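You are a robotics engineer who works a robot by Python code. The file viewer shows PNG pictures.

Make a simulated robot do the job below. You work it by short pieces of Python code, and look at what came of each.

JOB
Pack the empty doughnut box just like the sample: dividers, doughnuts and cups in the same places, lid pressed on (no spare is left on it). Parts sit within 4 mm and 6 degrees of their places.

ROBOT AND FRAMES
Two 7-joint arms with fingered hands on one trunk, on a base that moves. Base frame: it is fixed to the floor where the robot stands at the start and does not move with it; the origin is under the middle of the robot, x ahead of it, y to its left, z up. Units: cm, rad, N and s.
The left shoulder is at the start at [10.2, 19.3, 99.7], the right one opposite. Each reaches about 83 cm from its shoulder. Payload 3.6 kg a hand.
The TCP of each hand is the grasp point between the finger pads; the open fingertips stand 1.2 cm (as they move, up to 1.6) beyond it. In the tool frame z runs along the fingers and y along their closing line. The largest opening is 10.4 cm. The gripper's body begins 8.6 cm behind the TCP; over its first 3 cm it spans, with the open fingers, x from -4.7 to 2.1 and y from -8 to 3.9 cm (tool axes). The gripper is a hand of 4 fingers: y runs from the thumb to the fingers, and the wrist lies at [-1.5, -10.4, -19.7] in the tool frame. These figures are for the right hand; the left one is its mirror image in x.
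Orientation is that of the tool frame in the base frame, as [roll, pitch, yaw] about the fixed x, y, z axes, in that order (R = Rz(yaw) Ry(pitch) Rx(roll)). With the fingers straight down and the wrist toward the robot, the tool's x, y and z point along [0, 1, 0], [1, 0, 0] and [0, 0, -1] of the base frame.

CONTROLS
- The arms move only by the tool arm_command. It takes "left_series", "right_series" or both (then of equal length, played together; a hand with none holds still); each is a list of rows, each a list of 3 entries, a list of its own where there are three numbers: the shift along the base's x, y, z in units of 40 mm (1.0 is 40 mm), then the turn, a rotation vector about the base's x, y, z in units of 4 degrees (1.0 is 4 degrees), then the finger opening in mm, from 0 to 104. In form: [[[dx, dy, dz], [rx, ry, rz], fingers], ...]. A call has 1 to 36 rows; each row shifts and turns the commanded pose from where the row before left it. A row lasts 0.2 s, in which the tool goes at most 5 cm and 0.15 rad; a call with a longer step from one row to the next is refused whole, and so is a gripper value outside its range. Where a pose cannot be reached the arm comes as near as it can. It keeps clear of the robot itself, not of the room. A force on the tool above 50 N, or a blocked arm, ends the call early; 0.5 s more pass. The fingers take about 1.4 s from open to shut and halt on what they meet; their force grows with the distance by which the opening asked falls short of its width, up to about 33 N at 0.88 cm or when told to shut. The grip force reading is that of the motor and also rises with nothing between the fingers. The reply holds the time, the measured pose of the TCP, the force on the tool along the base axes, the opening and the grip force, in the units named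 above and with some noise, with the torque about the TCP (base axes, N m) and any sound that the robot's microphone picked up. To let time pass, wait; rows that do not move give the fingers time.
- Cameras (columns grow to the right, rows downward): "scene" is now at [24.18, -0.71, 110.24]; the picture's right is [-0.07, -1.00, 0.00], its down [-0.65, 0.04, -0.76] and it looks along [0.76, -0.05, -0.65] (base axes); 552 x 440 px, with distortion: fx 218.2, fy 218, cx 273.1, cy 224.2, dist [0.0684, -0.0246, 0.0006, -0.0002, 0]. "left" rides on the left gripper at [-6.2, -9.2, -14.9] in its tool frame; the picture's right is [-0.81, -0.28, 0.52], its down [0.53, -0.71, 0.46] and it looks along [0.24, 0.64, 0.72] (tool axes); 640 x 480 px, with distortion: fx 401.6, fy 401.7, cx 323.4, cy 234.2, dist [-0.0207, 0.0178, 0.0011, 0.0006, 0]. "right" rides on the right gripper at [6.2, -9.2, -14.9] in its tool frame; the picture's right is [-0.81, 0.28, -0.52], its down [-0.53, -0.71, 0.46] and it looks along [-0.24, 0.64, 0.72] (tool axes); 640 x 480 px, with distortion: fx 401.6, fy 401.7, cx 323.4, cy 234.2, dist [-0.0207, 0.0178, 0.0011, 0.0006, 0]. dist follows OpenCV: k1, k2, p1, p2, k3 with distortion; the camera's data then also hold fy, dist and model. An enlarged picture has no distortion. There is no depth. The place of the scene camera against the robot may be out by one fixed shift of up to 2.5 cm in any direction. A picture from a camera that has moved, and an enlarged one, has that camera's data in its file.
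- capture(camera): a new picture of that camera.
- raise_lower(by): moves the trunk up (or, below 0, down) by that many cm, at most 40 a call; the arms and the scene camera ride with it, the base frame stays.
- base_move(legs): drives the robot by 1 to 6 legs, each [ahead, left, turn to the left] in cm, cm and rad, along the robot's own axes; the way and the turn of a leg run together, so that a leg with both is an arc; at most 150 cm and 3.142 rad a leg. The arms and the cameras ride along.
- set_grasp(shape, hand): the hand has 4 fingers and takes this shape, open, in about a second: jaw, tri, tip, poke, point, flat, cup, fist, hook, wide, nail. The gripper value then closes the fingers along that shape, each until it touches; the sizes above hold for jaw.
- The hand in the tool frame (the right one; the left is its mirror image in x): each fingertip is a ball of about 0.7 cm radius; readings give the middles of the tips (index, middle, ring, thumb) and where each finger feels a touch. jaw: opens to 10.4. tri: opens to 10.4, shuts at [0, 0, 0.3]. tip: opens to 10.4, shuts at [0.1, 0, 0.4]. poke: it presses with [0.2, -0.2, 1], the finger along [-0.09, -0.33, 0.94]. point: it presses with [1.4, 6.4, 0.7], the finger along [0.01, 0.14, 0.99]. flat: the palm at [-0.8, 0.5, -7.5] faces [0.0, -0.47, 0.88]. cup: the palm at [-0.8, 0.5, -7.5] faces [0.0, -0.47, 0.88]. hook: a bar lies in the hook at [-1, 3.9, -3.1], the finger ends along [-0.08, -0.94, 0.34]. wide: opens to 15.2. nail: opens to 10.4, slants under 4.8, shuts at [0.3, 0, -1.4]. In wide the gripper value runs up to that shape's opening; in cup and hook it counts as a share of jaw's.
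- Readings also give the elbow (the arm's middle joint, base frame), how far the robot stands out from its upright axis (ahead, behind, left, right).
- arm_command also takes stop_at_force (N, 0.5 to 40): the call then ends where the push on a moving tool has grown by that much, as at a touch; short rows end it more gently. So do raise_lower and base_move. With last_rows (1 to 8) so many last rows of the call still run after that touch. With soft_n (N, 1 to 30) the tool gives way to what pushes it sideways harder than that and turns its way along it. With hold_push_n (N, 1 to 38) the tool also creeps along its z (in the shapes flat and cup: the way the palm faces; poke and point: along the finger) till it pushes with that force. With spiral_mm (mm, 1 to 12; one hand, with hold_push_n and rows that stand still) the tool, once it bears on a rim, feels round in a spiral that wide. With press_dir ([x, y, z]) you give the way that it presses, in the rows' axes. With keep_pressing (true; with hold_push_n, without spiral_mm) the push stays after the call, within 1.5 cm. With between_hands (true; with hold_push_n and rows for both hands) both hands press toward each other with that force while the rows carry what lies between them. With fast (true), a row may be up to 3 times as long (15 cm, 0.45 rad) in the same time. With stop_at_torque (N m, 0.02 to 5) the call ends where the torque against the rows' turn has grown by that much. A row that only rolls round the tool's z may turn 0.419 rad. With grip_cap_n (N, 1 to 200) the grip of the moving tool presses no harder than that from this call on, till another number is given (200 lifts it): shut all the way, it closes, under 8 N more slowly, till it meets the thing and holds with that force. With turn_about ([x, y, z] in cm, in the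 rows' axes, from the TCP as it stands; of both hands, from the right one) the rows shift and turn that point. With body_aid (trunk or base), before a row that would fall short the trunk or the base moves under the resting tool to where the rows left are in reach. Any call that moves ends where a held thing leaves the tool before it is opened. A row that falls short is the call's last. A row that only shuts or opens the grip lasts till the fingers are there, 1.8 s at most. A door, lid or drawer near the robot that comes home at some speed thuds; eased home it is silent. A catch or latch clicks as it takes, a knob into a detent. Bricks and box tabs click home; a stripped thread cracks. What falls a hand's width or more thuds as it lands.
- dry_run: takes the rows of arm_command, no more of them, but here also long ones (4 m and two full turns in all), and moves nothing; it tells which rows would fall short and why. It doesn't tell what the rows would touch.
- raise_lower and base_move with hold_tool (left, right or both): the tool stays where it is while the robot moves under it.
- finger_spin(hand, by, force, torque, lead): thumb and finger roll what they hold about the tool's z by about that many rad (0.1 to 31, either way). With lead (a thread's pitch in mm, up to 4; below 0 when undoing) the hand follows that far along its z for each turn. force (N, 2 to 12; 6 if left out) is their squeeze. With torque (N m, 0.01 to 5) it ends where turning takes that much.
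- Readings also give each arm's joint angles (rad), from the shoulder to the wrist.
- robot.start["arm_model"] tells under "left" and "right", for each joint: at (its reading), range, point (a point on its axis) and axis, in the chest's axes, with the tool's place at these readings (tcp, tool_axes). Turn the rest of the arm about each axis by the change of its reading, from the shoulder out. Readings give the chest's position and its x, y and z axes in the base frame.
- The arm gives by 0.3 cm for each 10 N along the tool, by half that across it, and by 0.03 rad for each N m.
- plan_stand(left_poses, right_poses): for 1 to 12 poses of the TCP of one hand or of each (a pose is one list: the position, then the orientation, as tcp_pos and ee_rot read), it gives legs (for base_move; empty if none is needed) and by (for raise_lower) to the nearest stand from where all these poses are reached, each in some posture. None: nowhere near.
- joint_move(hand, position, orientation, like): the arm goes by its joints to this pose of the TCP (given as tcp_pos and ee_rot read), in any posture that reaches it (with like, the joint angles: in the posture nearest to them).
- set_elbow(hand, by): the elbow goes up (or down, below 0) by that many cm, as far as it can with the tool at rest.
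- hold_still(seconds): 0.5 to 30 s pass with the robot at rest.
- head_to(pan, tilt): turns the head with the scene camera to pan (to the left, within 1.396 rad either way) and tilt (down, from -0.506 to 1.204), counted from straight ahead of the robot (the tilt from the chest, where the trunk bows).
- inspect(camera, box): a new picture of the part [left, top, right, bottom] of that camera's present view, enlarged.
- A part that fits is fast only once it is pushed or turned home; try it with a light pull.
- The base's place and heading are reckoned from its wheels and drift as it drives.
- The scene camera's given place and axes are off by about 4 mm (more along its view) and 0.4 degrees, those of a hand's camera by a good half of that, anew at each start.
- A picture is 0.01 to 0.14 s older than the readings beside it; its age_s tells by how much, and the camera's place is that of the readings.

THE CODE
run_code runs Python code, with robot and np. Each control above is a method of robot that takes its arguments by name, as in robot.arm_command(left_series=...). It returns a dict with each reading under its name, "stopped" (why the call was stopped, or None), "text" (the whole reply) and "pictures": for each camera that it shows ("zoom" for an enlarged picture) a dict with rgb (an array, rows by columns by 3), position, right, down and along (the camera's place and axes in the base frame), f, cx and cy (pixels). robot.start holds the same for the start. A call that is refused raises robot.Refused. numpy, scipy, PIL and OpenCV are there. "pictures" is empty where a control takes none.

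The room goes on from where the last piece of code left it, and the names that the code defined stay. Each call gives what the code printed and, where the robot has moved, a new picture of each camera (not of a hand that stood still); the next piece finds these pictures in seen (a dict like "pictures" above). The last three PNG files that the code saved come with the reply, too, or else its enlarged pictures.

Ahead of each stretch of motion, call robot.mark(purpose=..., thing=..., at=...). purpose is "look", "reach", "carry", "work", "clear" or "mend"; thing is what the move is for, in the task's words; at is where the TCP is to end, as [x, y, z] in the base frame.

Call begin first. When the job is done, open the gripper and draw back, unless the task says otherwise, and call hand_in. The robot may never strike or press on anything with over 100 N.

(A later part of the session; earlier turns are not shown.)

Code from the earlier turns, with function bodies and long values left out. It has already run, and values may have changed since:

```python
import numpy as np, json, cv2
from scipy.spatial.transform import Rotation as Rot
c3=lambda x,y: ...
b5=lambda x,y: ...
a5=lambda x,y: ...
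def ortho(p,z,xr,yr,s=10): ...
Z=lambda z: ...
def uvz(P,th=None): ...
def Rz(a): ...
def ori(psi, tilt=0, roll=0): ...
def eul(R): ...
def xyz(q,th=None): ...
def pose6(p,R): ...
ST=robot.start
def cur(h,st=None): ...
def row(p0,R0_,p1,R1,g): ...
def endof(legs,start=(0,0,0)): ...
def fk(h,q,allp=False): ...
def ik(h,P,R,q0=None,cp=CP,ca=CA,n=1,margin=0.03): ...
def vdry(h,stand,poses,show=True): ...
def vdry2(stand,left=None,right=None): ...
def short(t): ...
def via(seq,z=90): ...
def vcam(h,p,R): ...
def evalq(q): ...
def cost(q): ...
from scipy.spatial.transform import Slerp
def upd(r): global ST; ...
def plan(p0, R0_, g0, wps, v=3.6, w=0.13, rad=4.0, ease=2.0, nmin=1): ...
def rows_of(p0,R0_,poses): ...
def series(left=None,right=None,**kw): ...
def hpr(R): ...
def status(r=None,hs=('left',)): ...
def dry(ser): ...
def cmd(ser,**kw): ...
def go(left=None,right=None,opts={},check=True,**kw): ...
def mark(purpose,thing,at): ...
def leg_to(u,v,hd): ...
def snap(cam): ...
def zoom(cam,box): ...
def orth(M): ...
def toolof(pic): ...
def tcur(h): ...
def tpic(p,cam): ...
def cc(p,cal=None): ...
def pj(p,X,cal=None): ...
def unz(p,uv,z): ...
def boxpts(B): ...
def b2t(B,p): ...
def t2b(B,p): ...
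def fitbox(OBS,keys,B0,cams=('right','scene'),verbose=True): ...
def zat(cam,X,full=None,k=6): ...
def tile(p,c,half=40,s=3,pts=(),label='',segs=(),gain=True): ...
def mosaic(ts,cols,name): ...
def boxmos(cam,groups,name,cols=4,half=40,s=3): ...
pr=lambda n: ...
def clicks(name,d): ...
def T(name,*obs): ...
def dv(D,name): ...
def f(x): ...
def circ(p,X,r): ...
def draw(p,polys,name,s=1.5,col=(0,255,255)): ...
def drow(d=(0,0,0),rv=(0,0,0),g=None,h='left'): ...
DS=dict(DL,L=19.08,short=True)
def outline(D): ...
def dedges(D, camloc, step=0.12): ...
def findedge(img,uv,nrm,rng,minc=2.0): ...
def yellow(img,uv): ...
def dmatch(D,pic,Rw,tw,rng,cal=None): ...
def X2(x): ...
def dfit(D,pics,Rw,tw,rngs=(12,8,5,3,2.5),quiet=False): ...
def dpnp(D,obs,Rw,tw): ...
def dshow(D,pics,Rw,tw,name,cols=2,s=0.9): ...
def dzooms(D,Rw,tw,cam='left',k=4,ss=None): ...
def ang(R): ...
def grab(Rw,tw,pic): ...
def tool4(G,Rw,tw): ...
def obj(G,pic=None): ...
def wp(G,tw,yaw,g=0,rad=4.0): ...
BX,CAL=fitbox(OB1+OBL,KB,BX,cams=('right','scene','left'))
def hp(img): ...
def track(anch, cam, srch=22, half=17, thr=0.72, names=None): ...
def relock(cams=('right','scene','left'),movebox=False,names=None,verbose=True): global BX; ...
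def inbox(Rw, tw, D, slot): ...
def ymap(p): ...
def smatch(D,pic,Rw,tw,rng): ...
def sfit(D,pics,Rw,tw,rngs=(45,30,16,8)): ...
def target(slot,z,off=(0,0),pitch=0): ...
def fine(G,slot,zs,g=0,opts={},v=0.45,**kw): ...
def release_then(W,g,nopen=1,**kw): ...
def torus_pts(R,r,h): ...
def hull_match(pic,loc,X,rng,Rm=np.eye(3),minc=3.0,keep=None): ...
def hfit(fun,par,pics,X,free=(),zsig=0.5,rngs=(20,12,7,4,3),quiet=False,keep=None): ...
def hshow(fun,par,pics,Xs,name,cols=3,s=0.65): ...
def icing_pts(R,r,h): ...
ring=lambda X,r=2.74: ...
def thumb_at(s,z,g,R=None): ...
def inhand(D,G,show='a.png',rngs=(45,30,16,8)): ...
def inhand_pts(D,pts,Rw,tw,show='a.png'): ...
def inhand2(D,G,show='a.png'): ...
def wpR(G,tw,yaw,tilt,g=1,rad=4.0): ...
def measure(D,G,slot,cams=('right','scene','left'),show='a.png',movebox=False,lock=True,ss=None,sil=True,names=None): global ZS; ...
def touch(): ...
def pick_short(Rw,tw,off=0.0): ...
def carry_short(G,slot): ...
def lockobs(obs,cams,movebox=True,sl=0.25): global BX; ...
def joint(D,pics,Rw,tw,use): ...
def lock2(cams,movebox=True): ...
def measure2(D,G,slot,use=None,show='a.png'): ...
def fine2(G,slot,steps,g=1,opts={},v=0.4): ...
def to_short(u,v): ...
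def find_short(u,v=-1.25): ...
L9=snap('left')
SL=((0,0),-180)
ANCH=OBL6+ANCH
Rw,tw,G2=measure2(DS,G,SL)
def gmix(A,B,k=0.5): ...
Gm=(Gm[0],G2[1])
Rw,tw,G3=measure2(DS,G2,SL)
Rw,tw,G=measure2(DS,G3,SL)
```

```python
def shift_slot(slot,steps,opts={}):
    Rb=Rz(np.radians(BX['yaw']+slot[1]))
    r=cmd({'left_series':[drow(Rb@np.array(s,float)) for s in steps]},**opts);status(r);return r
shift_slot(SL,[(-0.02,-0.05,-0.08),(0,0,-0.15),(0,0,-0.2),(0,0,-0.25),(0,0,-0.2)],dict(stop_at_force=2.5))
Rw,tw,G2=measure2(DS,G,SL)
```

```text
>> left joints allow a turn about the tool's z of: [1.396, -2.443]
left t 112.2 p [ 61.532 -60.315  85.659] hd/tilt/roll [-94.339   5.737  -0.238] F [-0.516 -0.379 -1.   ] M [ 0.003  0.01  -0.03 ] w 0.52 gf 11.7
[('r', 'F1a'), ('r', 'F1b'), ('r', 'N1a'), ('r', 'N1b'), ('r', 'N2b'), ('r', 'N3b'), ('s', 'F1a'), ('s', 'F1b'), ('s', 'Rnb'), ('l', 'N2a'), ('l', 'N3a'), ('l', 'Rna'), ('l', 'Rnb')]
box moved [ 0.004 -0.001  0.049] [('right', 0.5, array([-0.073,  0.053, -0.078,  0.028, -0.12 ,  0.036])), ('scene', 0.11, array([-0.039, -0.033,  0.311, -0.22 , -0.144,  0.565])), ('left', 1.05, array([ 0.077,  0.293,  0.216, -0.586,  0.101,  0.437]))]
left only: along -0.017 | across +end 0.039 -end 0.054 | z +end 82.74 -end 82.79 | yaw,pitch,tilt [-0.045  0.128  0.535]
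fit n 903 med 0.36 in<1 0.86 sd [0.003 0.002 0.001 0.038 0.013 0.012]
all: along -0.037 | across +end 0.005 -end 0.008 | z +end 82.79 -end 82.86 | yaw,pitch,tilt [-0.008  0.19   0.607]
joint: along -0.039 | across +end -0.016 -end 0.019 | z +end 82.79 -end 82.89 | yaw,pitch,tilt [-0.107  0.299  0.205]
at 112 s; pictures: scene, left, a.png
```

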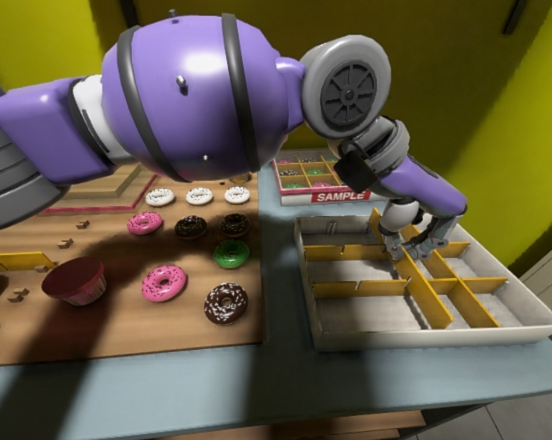

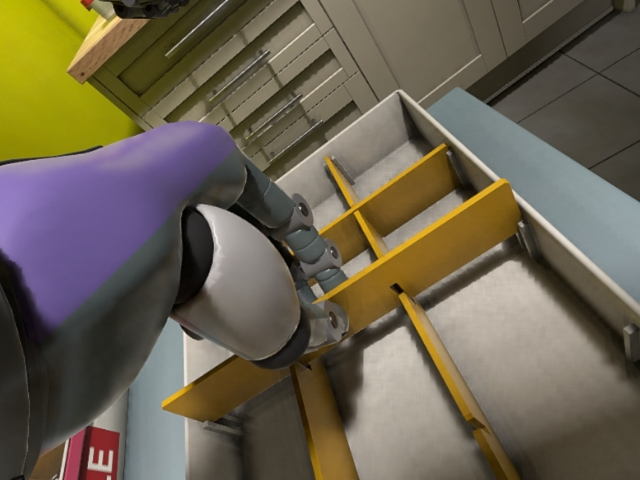

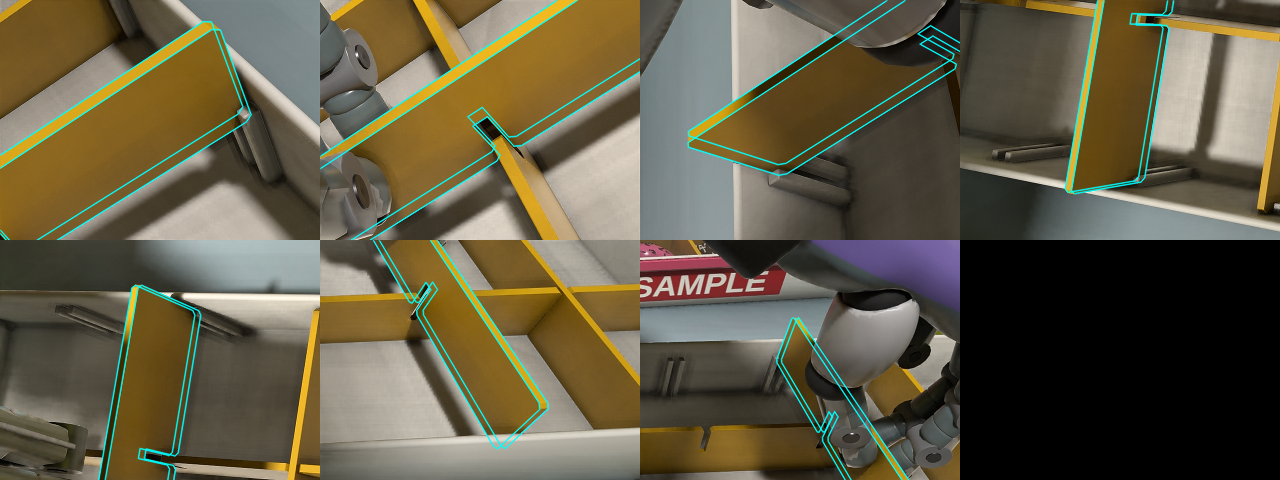

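```python
G=G2
shift_slot(SL,[(0.03,0,-0.25)]+[(0,0,-0.4)]*6,dict(stop_at_force=4))
Rw,tw=obj(G);inbox(Rw,tw,DS,SL)
za=zoom('left',[340,150,560,315]);zb=zoom('left',[140,320,330,462])
```

```text
STOPPED stopped in row 7 (left hand): the force on the tool changed by as much as was asked; the commanded pose now lies on the row's line, as far along as the tool got
>> left joints allow a turn about the tool's z of: [1.396, -2.269] | stopped in row 7 (left hand): the force on the tool changed by as much as was asked; the commanded pose now lies on the row's line, as far along as the tool got
left t 114.4 p [ 61.521 -60.37   83.369] hd/tilt/roll [-94.351   5.75   -0.262] F [ 0.379 -0.516  1.7  ] M [-0.053  0.035  0.01 ] w 0.54 gf 12.4
along -0.028 | across +end 0.037 -end 0.077 | z +end 80.51 -end 80.60 | yaw,pitch,tilt [-0.118  0.274  0.217]
at 114 s; pictures: scene, left, 1504_zoom.png, 1505_zoom.png
```

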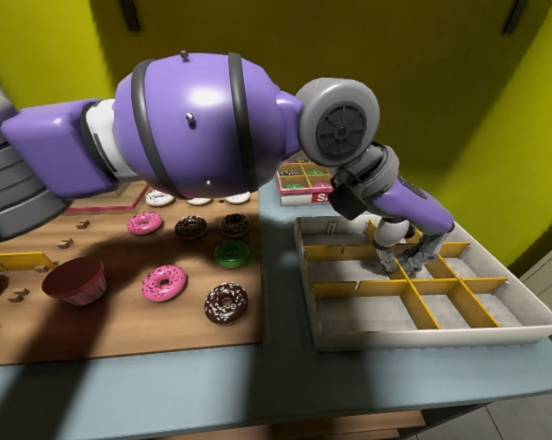

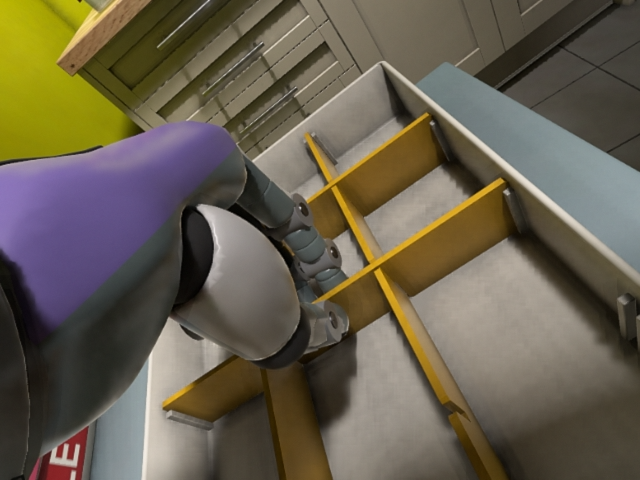

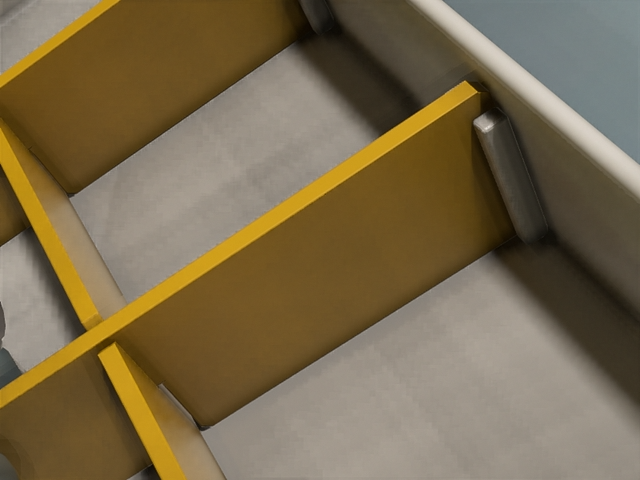

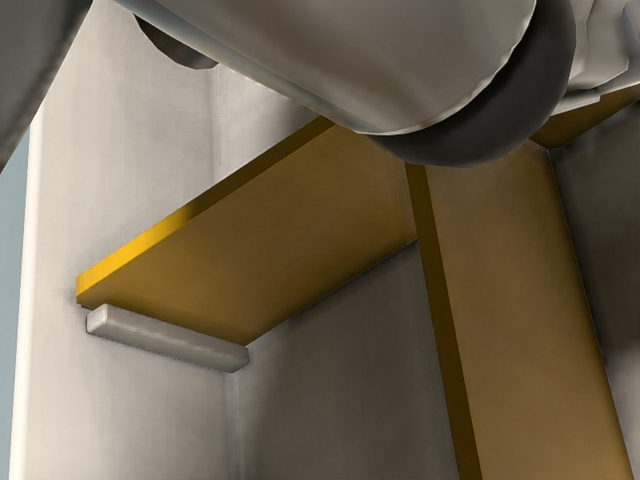

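```python
CL90=CAL['left'].copy()
to_short(66.1,-0.1)
Rw,tw=find_short(66.2)
def cup_pts(r,h):
    a=np.linspace(0,2*np.pi,160,endpoint=False);c=np.c_[r*np.cos(a),r*np.sin(a)]
    return np.r_[np.c_[c,np.zeros(160)],np.c_[c,np.full(160,-h)]]
```

```text
>> left joints allow a turn about the tool's z of: [3.142, -2.618]
left t 120.6 p [66.012 -0.153 86.892] hd/tilt/roll [-0.066  1.957 -0.386] F [-0.348 -0.528 -0.1  ] M [-0.012 -0.007 -0.02 ] w 1.7 gf 0.2
fit n 348 med 0.14 in<1 0.97 sd [0.004 0.002 0.008 0.069 0.042 0.038]
[-90.131  -0.356   0.042] [66.301 -1.338 81.091]
at 121 s; pictures: scene, left, a.png
```

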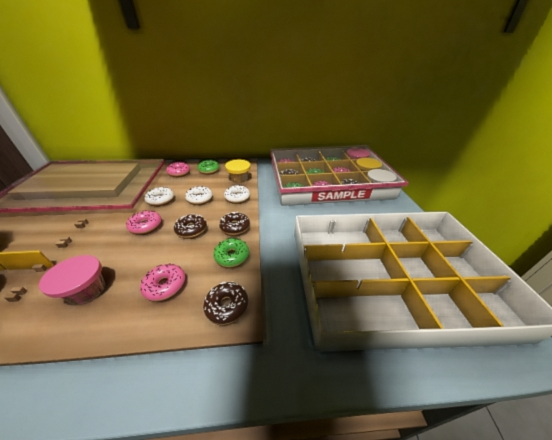

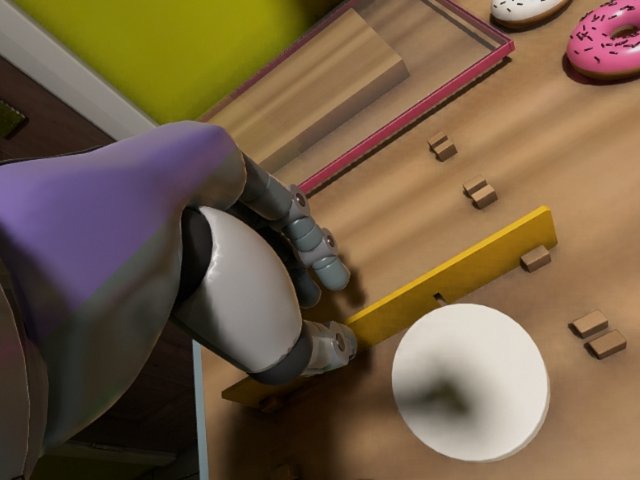

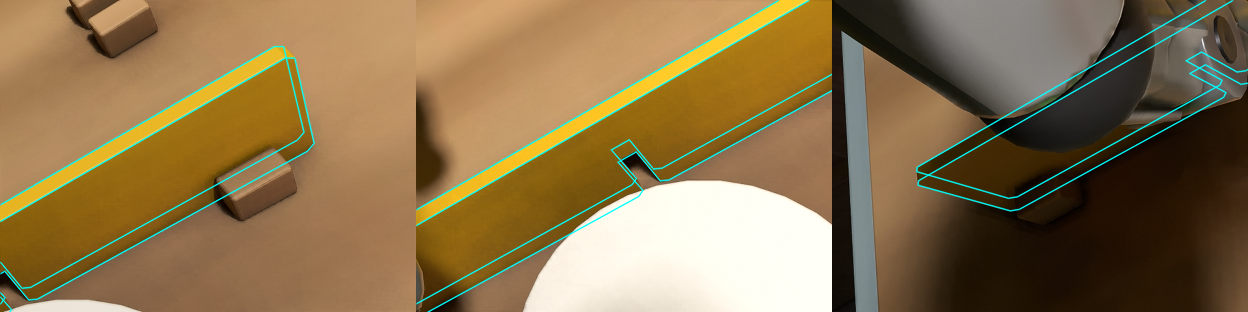

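```python
cz=zoom('left',[360,290,600,470]);L10=snap('left');DR,Dt=Rw.copy(),tw.copy()
CP_=dict(r=2.9,h=0.7)
Xc,pc=hfit(cup_pts,CP_,[cz,L9],unz(L10,(470,381),84.8),free=('r',),zsig=0.2)
print('thumb clearance',np.hypot(66.3-2.0-Xc[0],-0.14-Xc[1])-pc['r']-0.9)
hshow(cup_pts,pc,[cz,L9],Xc,'b.png',2,0.8)
```

```text
[61.521 -4.126 84.727] {'r': 2.982, 'h': 0.7} n 165 in<1.5 1.0
thumb clearance 0.9775929649324725
at 121 s; pictures: b.png
```

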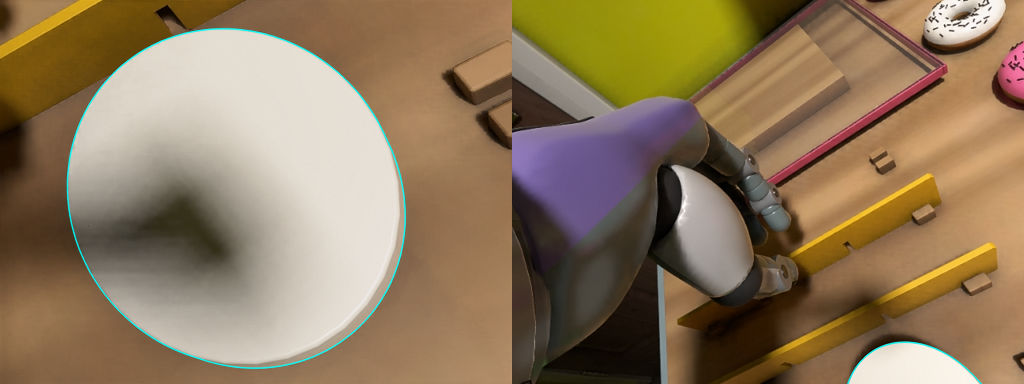

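```python
_ih=inhand2
inhand2=lambda D,G,show='a.png':inhand(D,G,show,rngs=(30,16,8))
G=pick_short(DR,Dt,off=0.9)
```

```text
>> left joints allow a turn about the tool's z of: [3.316, -2.618]
left t 122.4 p [66.317 -0.413 83.453] hd/tilt/roll [-0.029  2.061  0.205] F [-0.838 -0.811 -0.5  ] M [-0.005 -0.019  0.02 ] w 1.44 gf 0.0
>> left joints allow a turn about the tool's z of: [3.316, -2.618]
left t 124.6 p [66.319 -0.399 83.454] hd/tilt/roll [-0.015  2.065  0.214] F [-0.568 -0.573 -0.6  ] M [0.015 0.017 0.   ] w 0.43 gf 11.8
[[-0.78, 0.68, 0.36], [0.88, 0.8, 0.27], [2.49, -0.47, -6.39], [0.02, -0.58, 0.09]] [[-0.86, 0.3, 0.29], [0.95, 0.36, 0.34], None, [0.01, 0.0, 0.16]]
fit n 318 med 0.11 in<1 0.98 sd [0.004 0.003 0.007 0.058 0.055 0.041]
in tool: angles [-0.02  -0.396 -5.204] top mid [-0.856  0.196 -0.858] | world [-90.049  -0.182  -3.139] [66.297 -1.268 80.921]
at 125 s; pictures: scene, left, a.png
```

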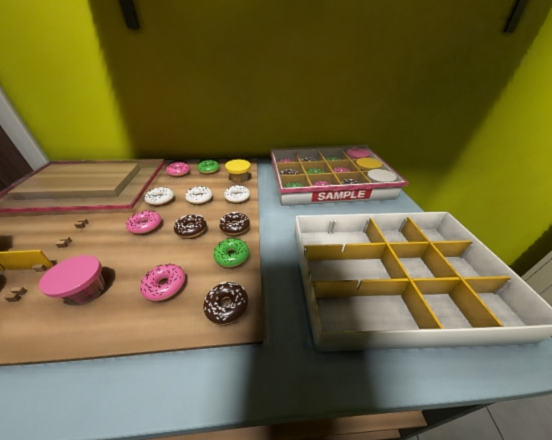

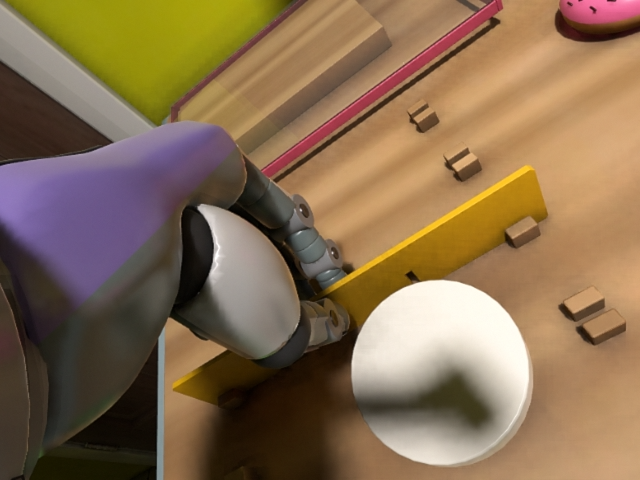

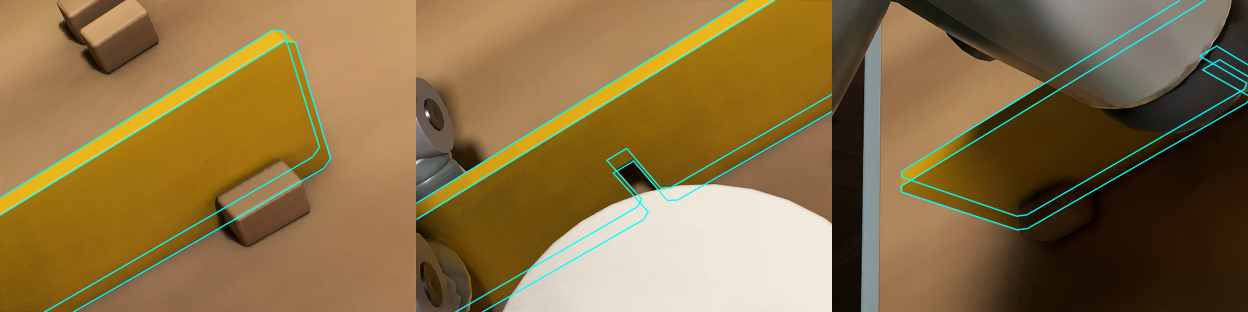

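```python
SL=((0,6.5),-180)
Rw,tw=obj(G);Rt,tt=target(SL,85.6,off=(0.35,-0.3),pitch=-2.4);y0=ang(Rw)[0];y1=BX['yaw']+SL[1];pe,Re=tool4(G,Rt,tt)
W=[wpR(G,tw+[0,0,2.5],y0,-2,rad=0.8),wpR(G,[tw[0]+0.5,tw[1]-1.0,87.3],y0-2,0,rad=2.0),wpR(G,[69,-27,87.6],y0-48,0,rad=12),wpR(G,[tt[0]+0.3,tt[1]+2.5,87.4],y1+2,0),(pe,Re,1)]
ser=series(W+[wpR(G,tt-[0,0,5.2],y1,0)],v=2.8,w=0.09,ease=3);print(len(ser['left_series']),dry(ser))
mark('carry','short divider',W[-1][0]);go(W,v=2.8,w=0.09,ease=3);print(ST['left_fingertips'],touch())
CAL['left']=CL90.copy()
boxmos('left',[pr('N1'),pr('F1'),['N2a'],['N3a'],['Rnb'],['Rna']],'b.png',cols=3,half=100,s=2)
```

```text
27 every row is in reach
>> left joints allow a turn about the tool's z of: [2.618, -3.316]
left t 130.1 p [ 62.448 -53.633  88.175] hd/tilt/roll [-91.4     5.122  -1.889] F [-0.554  0.252 -0.5  ] M [-0.044 -0.009 -0.02 ] w 0.43 gf 11.3
[[-0.81, 0.72, 0.34], [0.92, 0.69, 0.22], [2.57, -0.36, -6.5], [0.02, -0.58, 0.09]] [[-0.87, 0.28, 0.34], [0.94, 0.2, 0.31], None, [0.05, 0.0, 0.23]]
at 130 s; pictures: scene, left, b.png
```

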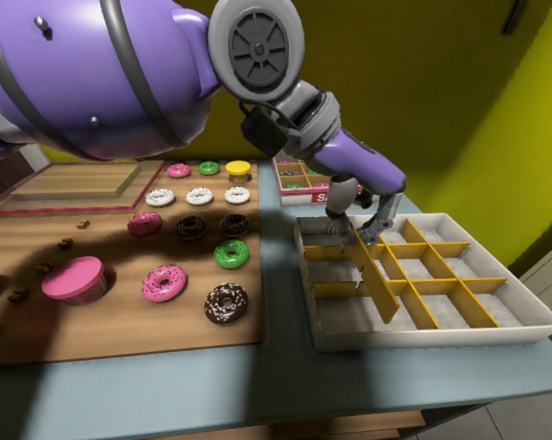

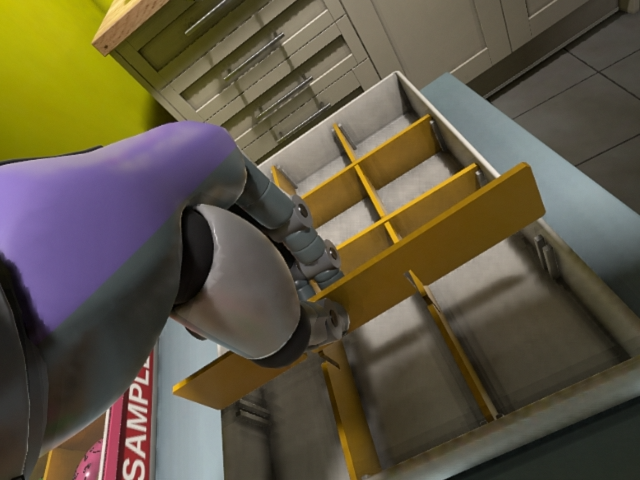

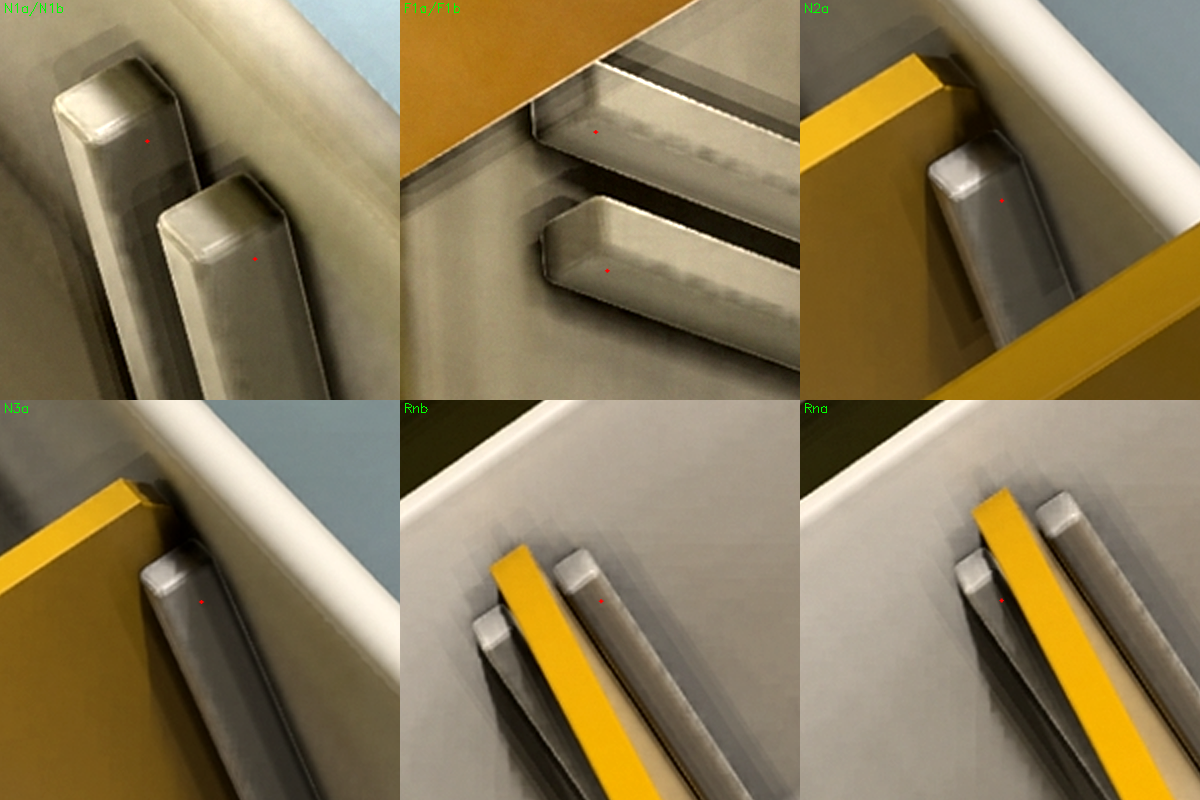

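```python
OBL7=clicks('b.png',dict(N1b=(116,102),N1a=(222,218),F1a=(574,241),N2a=(975,166),N3a=(177,569),Rnb=(577,570),Rna=(976,571)))
ANCH=OBL7+ANCH
lockobs(OBL7,('left',),False,0.25)
lock2(('right','scene'))
lockobs(OBL7,('left',),False,0.15)
Rw,tw,G=measure2(DS,G,SL,OBL7)
```

```text
box moved [0. 0. 0.] [('left', 0.56, array([ 0.108,  0.354,  0.199, -0.327, -0.125,  0.258]))]
[('r', 'F1a'), ('r', 'F1b'), ('r', 'N1a'), ('r', 'N1b'), ('r', 'N2b'), ('r', 'N3b'), ('r', 'F2b'), ('s', 'Rnb')]
box moved [ 0.005 -0.004 -0.015] [('right', 0.32, array([-0.074,  0.053, -0.076,  0.02 , -0.125,  0.039])), ('scene', 0.01, array([-0.038, -0.034,  0.31 , -0.221, -0.145,  0.565]))]
box moved [0. 0. 0.] [('left', 0.56, array([ 0.098,  0.357,  0.203, -0.334, -0.135,  0.248]))]
left only: along 0.345 | across +end -0.317 -end -0.547 | z +end 86.15 -end 85.22 | yaw,pitch,tilt [ 0.69  -2.763 -0.376]
fit n 815 med 0.51 in<1 0.78 sd [0.002 0.002 0.002 0.046 0.015 0.013]
all: along 0.185 | across +end -0.151 -end -0.467 | z +end 85.88 -end 85.07 | yaw,pitch,tilt [ 0.948 -2.435 -1.189]
joint: along 0.182 | across +end -0.167 -end -0.469 | z +end 85.87 -end 85.05 | yaw,pitch,tilt [ 0.905 -2.45  -0.993]
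at 130 s; pictures: a.png
```

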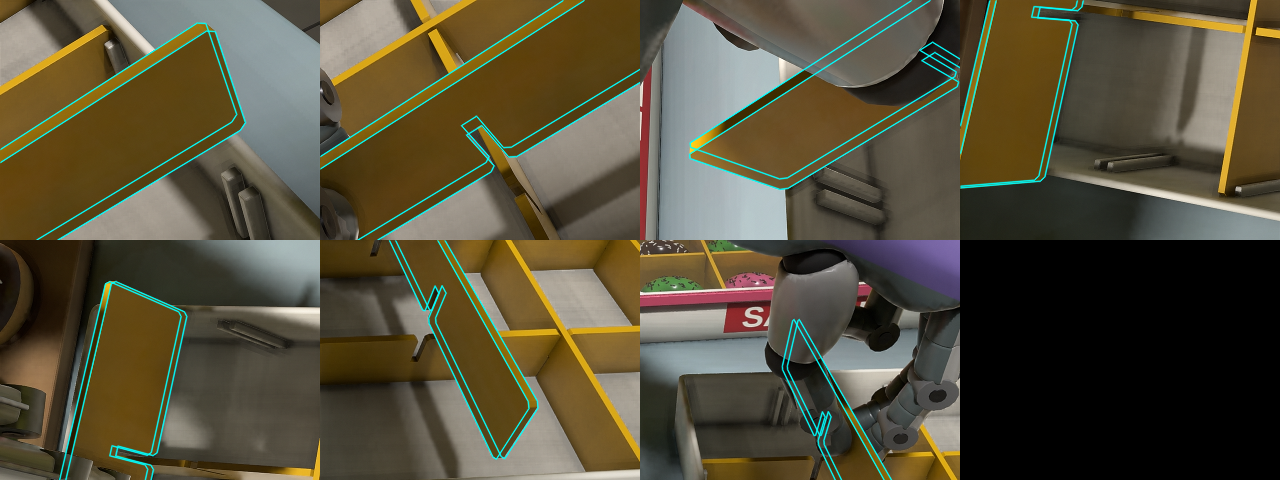

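```python
r=fine2(G,SL,[(85.05,-2.4,0.25,0),(84.4,-2.4,0.22,0)],opts=dict(stop_at_force=2.5),v=0.25)
Rw,tw,G=measure2(DS,G,SL)
```

```text
>> left joints allow a turn about the tool's z of: [2.618, -3.316]
left t 131.6 p [ 62.462 -53.792  87.031] hd/tilt/roll [-92.399   6.182  -1.899] F [-0.683 -0.231  0.   ] M [-0.039  0.01   0.01 ] w 0.43 gf 11.7
[('r', 'F1a'), ('r', 'F1b'), ('r', 'N1a'), ('r', 'N1b'), ('r', 'N2b'), ('r', 'N3b'), ('r', 'F2b'), ('s', 'Rnb'), ('l', 'N1a'), ('l', 'N1b'), ('l', 'F1a'), ('l', 'N2a'), ('l', 'N3a'), ('l', 'Rnb'), ('l', 'Rna')]
box moved [0.005 0.014 0.   ] [('right', 0.36, array([-0.079,  0.051, -0.076,  0.018, -0.12 ,  0.034])), ('scene', 0.04, array([-0.043, -0.036,  0.316, -0.222, -0.139,  0.566])), ('left', 0.82, array([ 0.082,  0.219,  0.143, -0.34 , -0.078,  0.214]))]
left only: along 0.217 | across +end -0.097 -end -0.015 | z +end 84.94 -end 84.06 | yaw,pitch,tilt [-0.248 -2.635  0.113]
fit n 1000 med 0.4 in<1 0.81 sd [0.002 0.002 0.001 0.036 0.012 0.011]
all: along 0.223 | across +end -0.063 -end -0.030 | z +end 84.88 -end 84.08 | yaw,pitch,tilt [-0.098 -2.399  0.081]
joint: along 0.226 | across +end -0.066 -end -0.037 | z +end 84.88 -end 84.07 | yaw,pitch,tilt [-0.087 -2.407  0.07 ]
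at 132 s; pictures: scene, left, a.png
```

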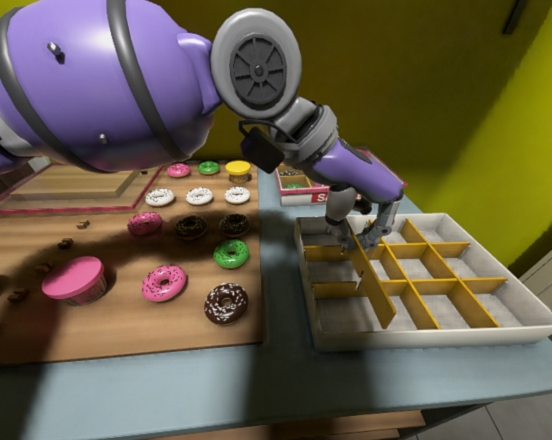

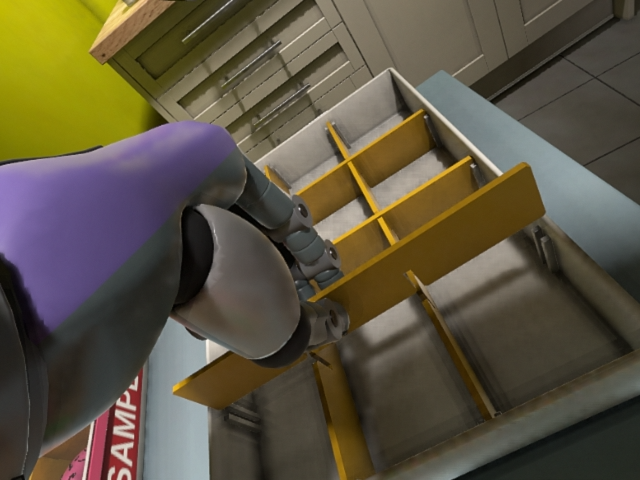

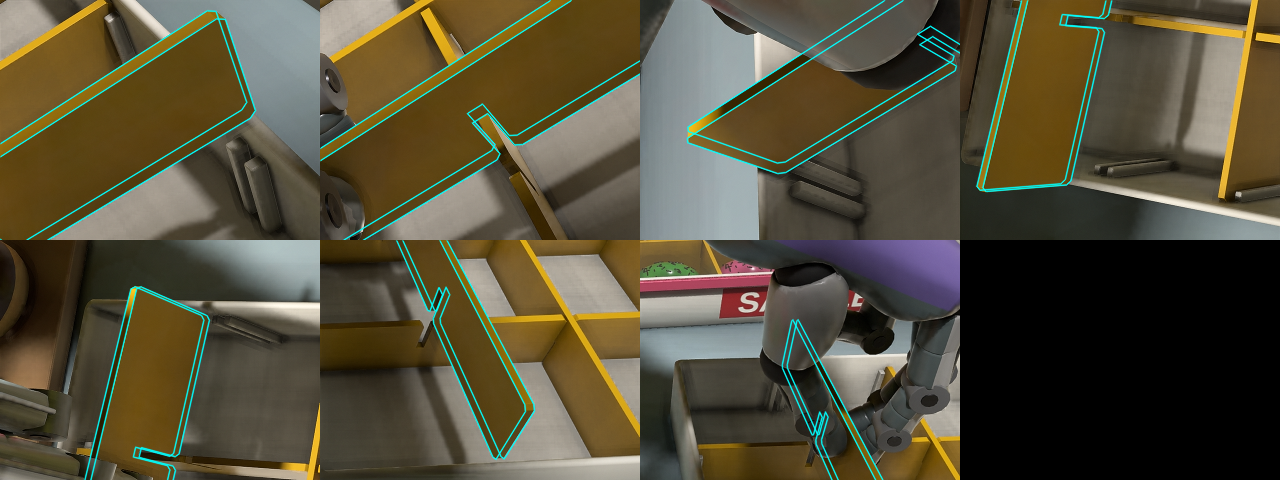

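```python
r=fine2(G,SL,[(84.4,-2.3,0.0,0),(83.72,0,0.0,0)],opts=dict(stop_at_force=2.5),v=0.15)
Rw,tw,G2=measure2(DS,G,SL)
```

```text
>> left joints allow a turn about the tool's z of: [2.793, -3.316]
left t 133.4 p [ 62.567 -53.839  86.417] hd/tilt/roll [-92.002   5.827   0.328] F [-0.122 -0.071 -0.3  ] M [-0.012 -0.007  0.   ] w 0.41 gf 12.4
[('r', 'F1b'), ('r', 'N1b'), ('r', 'N2b'), ('r', 'N3b'), ('r', 'F2b'), ('r', 'N1a'), ('s', 'Rnb'), ('l', 'N1a'), ('l', 'F1a'), ('l', 'N2a'), ('l', 'N3a'), ('l', 'Rnb'), ('l', 'Rna')]
box moved [-0.002  0.    -0.012] [('right', 0.47, array([-0.089,  0.054, -0.082,  0.02 , -0.126,  0.036])), ('scene', 0.03, array([-0.041, -0.032,  0.313, -0.22 , -0.142,  0.564])), ('left', 0.75, array([ 0.053,  0.277,  0.243, -0.271, -0.12 ,  0.261]))]
left only: along -0.060 | across +end -0.021 -end 0.004 | z +end 83.87 -end 83.66 | yaw,pitch,tilt [-0.076 -0.608 -0.224]
fit n 942 med 0.44 in<1 0.91 sd [0.003 0.002 0.001 0.044 0.013 0.011]
all: along -0.052 | across +end 0.029 -end -0.012 | z +end 83.79 -end 83.67 | yaw,pitch,tilt [ 0.123 -0.343 -0.394]
joint: along -0.055 | across +end 0.021 -end -0.018 | z +end 83.78 -end 83.66 | yaw,pitch,tilt [ 0.114 -0.345 -0.336]
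at 133 s; pictures: scene, left, a.png
```

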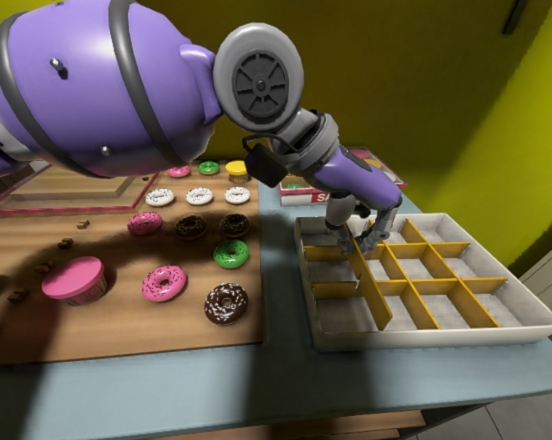

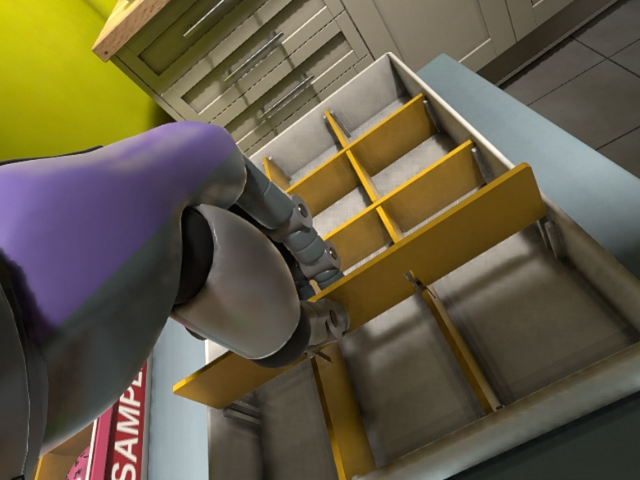

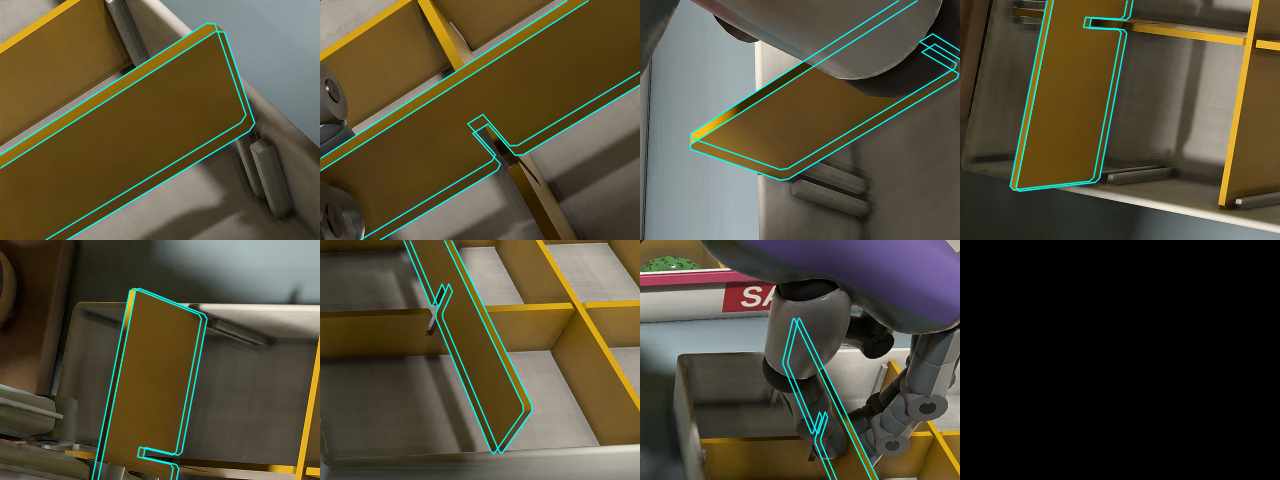

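```python
G=G2
shift_slot(SL,[(0.03,0,-0.12),(0,0,-0.2),(0,0,-0.25),(0,0,-0.25),(0,0,-0.2)],dict(stop_at_force=2.5))
Rw,tw,G2=measure2(DS,G,SL)
```

```text
>> left joints allow a turn about the tool's z of: [2.793, -3.316]
left t 134.7 p [ 62.497 -53.904  85.42 ] hd/tilt/roll [-91.982   5.797   0.32 ] F [ 1.249 -0.749 -0.2  ] M [-0.002  0.032  0.   ] w 0.39 gf 11.7
[('r', 'N2b'), ('r', 'N3b'), ('l', 'N1a'), ('l', 'N2a'), ('l', 'N3a'), ('l', 'Rnb'), ('l', 'Rna')]
box moved [-0.025 -0.018  0.032] [('right', 0.07, array([-0.089,  0.055, -0.081,  0.021, -0.126,  0.037])), ('left', 0.81, array([ 0.012,  0.276,  0.208, -0.32 , -0.116,  0.266]))]
left only: along 0.051 | across +end -0.002 -end 0.061 | z +end 83.27 -end 82.37 | yaw,pitch,tilt [-0.191 -2.71  -0.356]
fit n 1019 med 0.35 in<1 0.9 sd [0.002 0.002 0.001 0.038 0.012 0.011]
all: along 0.064 | across +end 0.060 -end 0.052 | z +end 83.18 -end 82.37 | yaw,pitch,tilt [ 0.026 -2.423 -0.547]
joint: along 0.068 | across +end 0.060 -end 0.050 | z +end 83.17 -end 82.36 | yaw,pitch,tilt [ 0.032 -2.427 -0.522]
at 135 s; pictures: scene, left, a.png
```

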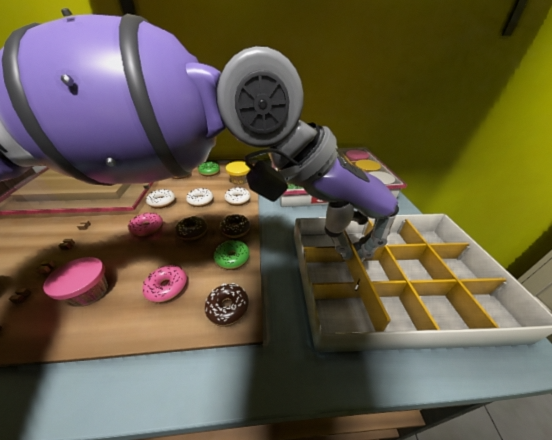

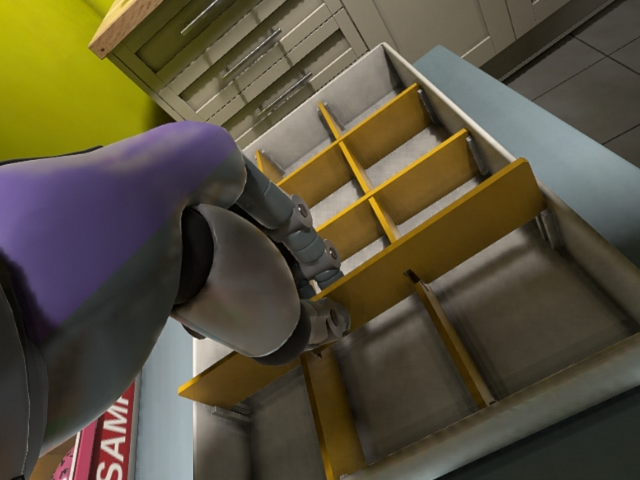

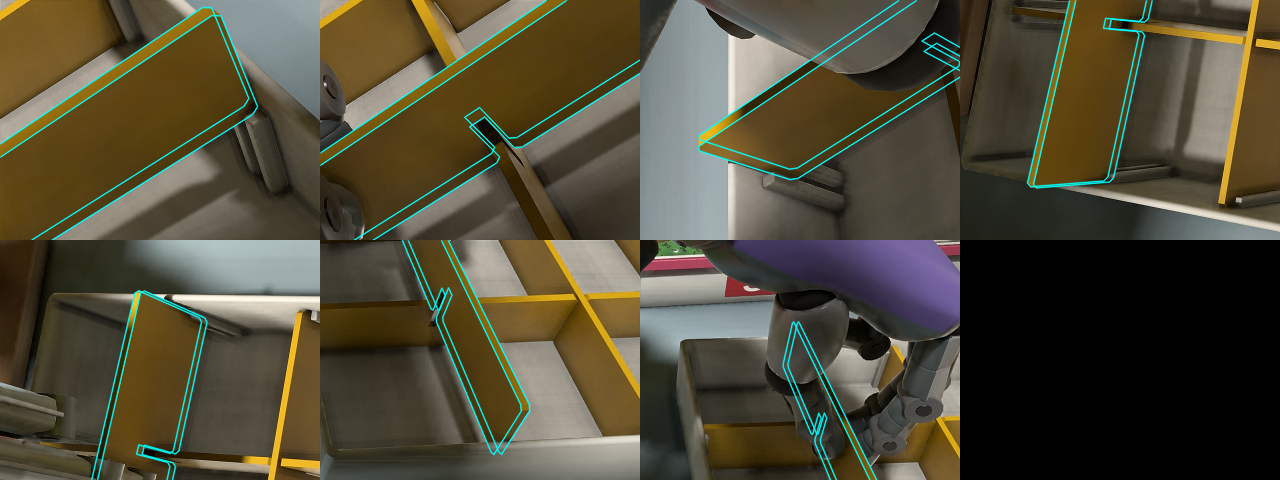

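```python
X=Rw@np.array([9.35,0,0.2])+tw
a=zat('left',X);c=zat('right',X)
mosaic([tile(p,pj(p,X),80,3)[0] for p in (a,c)],2,'b.png')
```

```text
at 135 s; pictures: b.png
```

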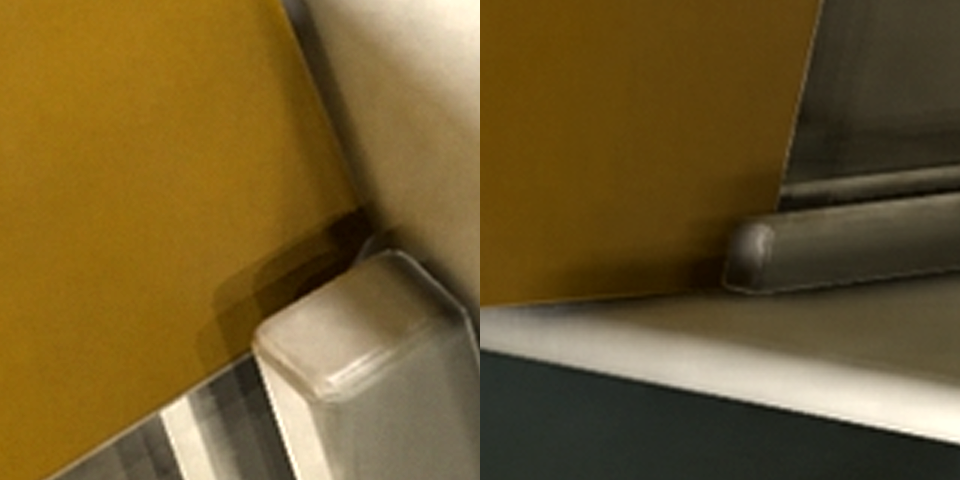

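```python
Gm=gmix(G,G2,0.5);Gm=(Gm[0],G2[1])
r=fine2(Gm,SL,[(82.45,0,0.0,0),(80.2,0,0.0,0)],opts=dict(stop_at_force=4),v=0.35)
Rw,tw=obj(Gm);inbox(Rw,tw,DS,SL)
za=zoom('left',[360,140,580,305]);zb=zoom('left',[150,320,340,462])
```

```text
STOPPED stopped in row 9 (left hand): the force on the tool changed by as much as was asked; the commanded pose now lies on the row's line, as far along as the tool got
>> left joints allow a turn about the tool's z of: [2.793, -2.967] | stopped in row 9 (left hand): the force on the tool changed by as much as was asked; the commanded pose now lies on the row's line, as far along as the tool got
left t 137.2 p [ 62.594 -53.835  83.111] hd/tilt/roll [-92.006   6.375   2.03 ] F [0.586 0.257 1.7  ] M [-0.005 -0.019 -0.03 ] w 0.41 gf 12.1
along -0.106 | across +end 0.016 -end 0.008 | z +end 80.39 -end 80.49 | yaw,pitch,tilt [0.025 0.311 0.16 ]
at 137 s; pictures: scene, left, 1731_zoom.png, 1732_zoom.png
```

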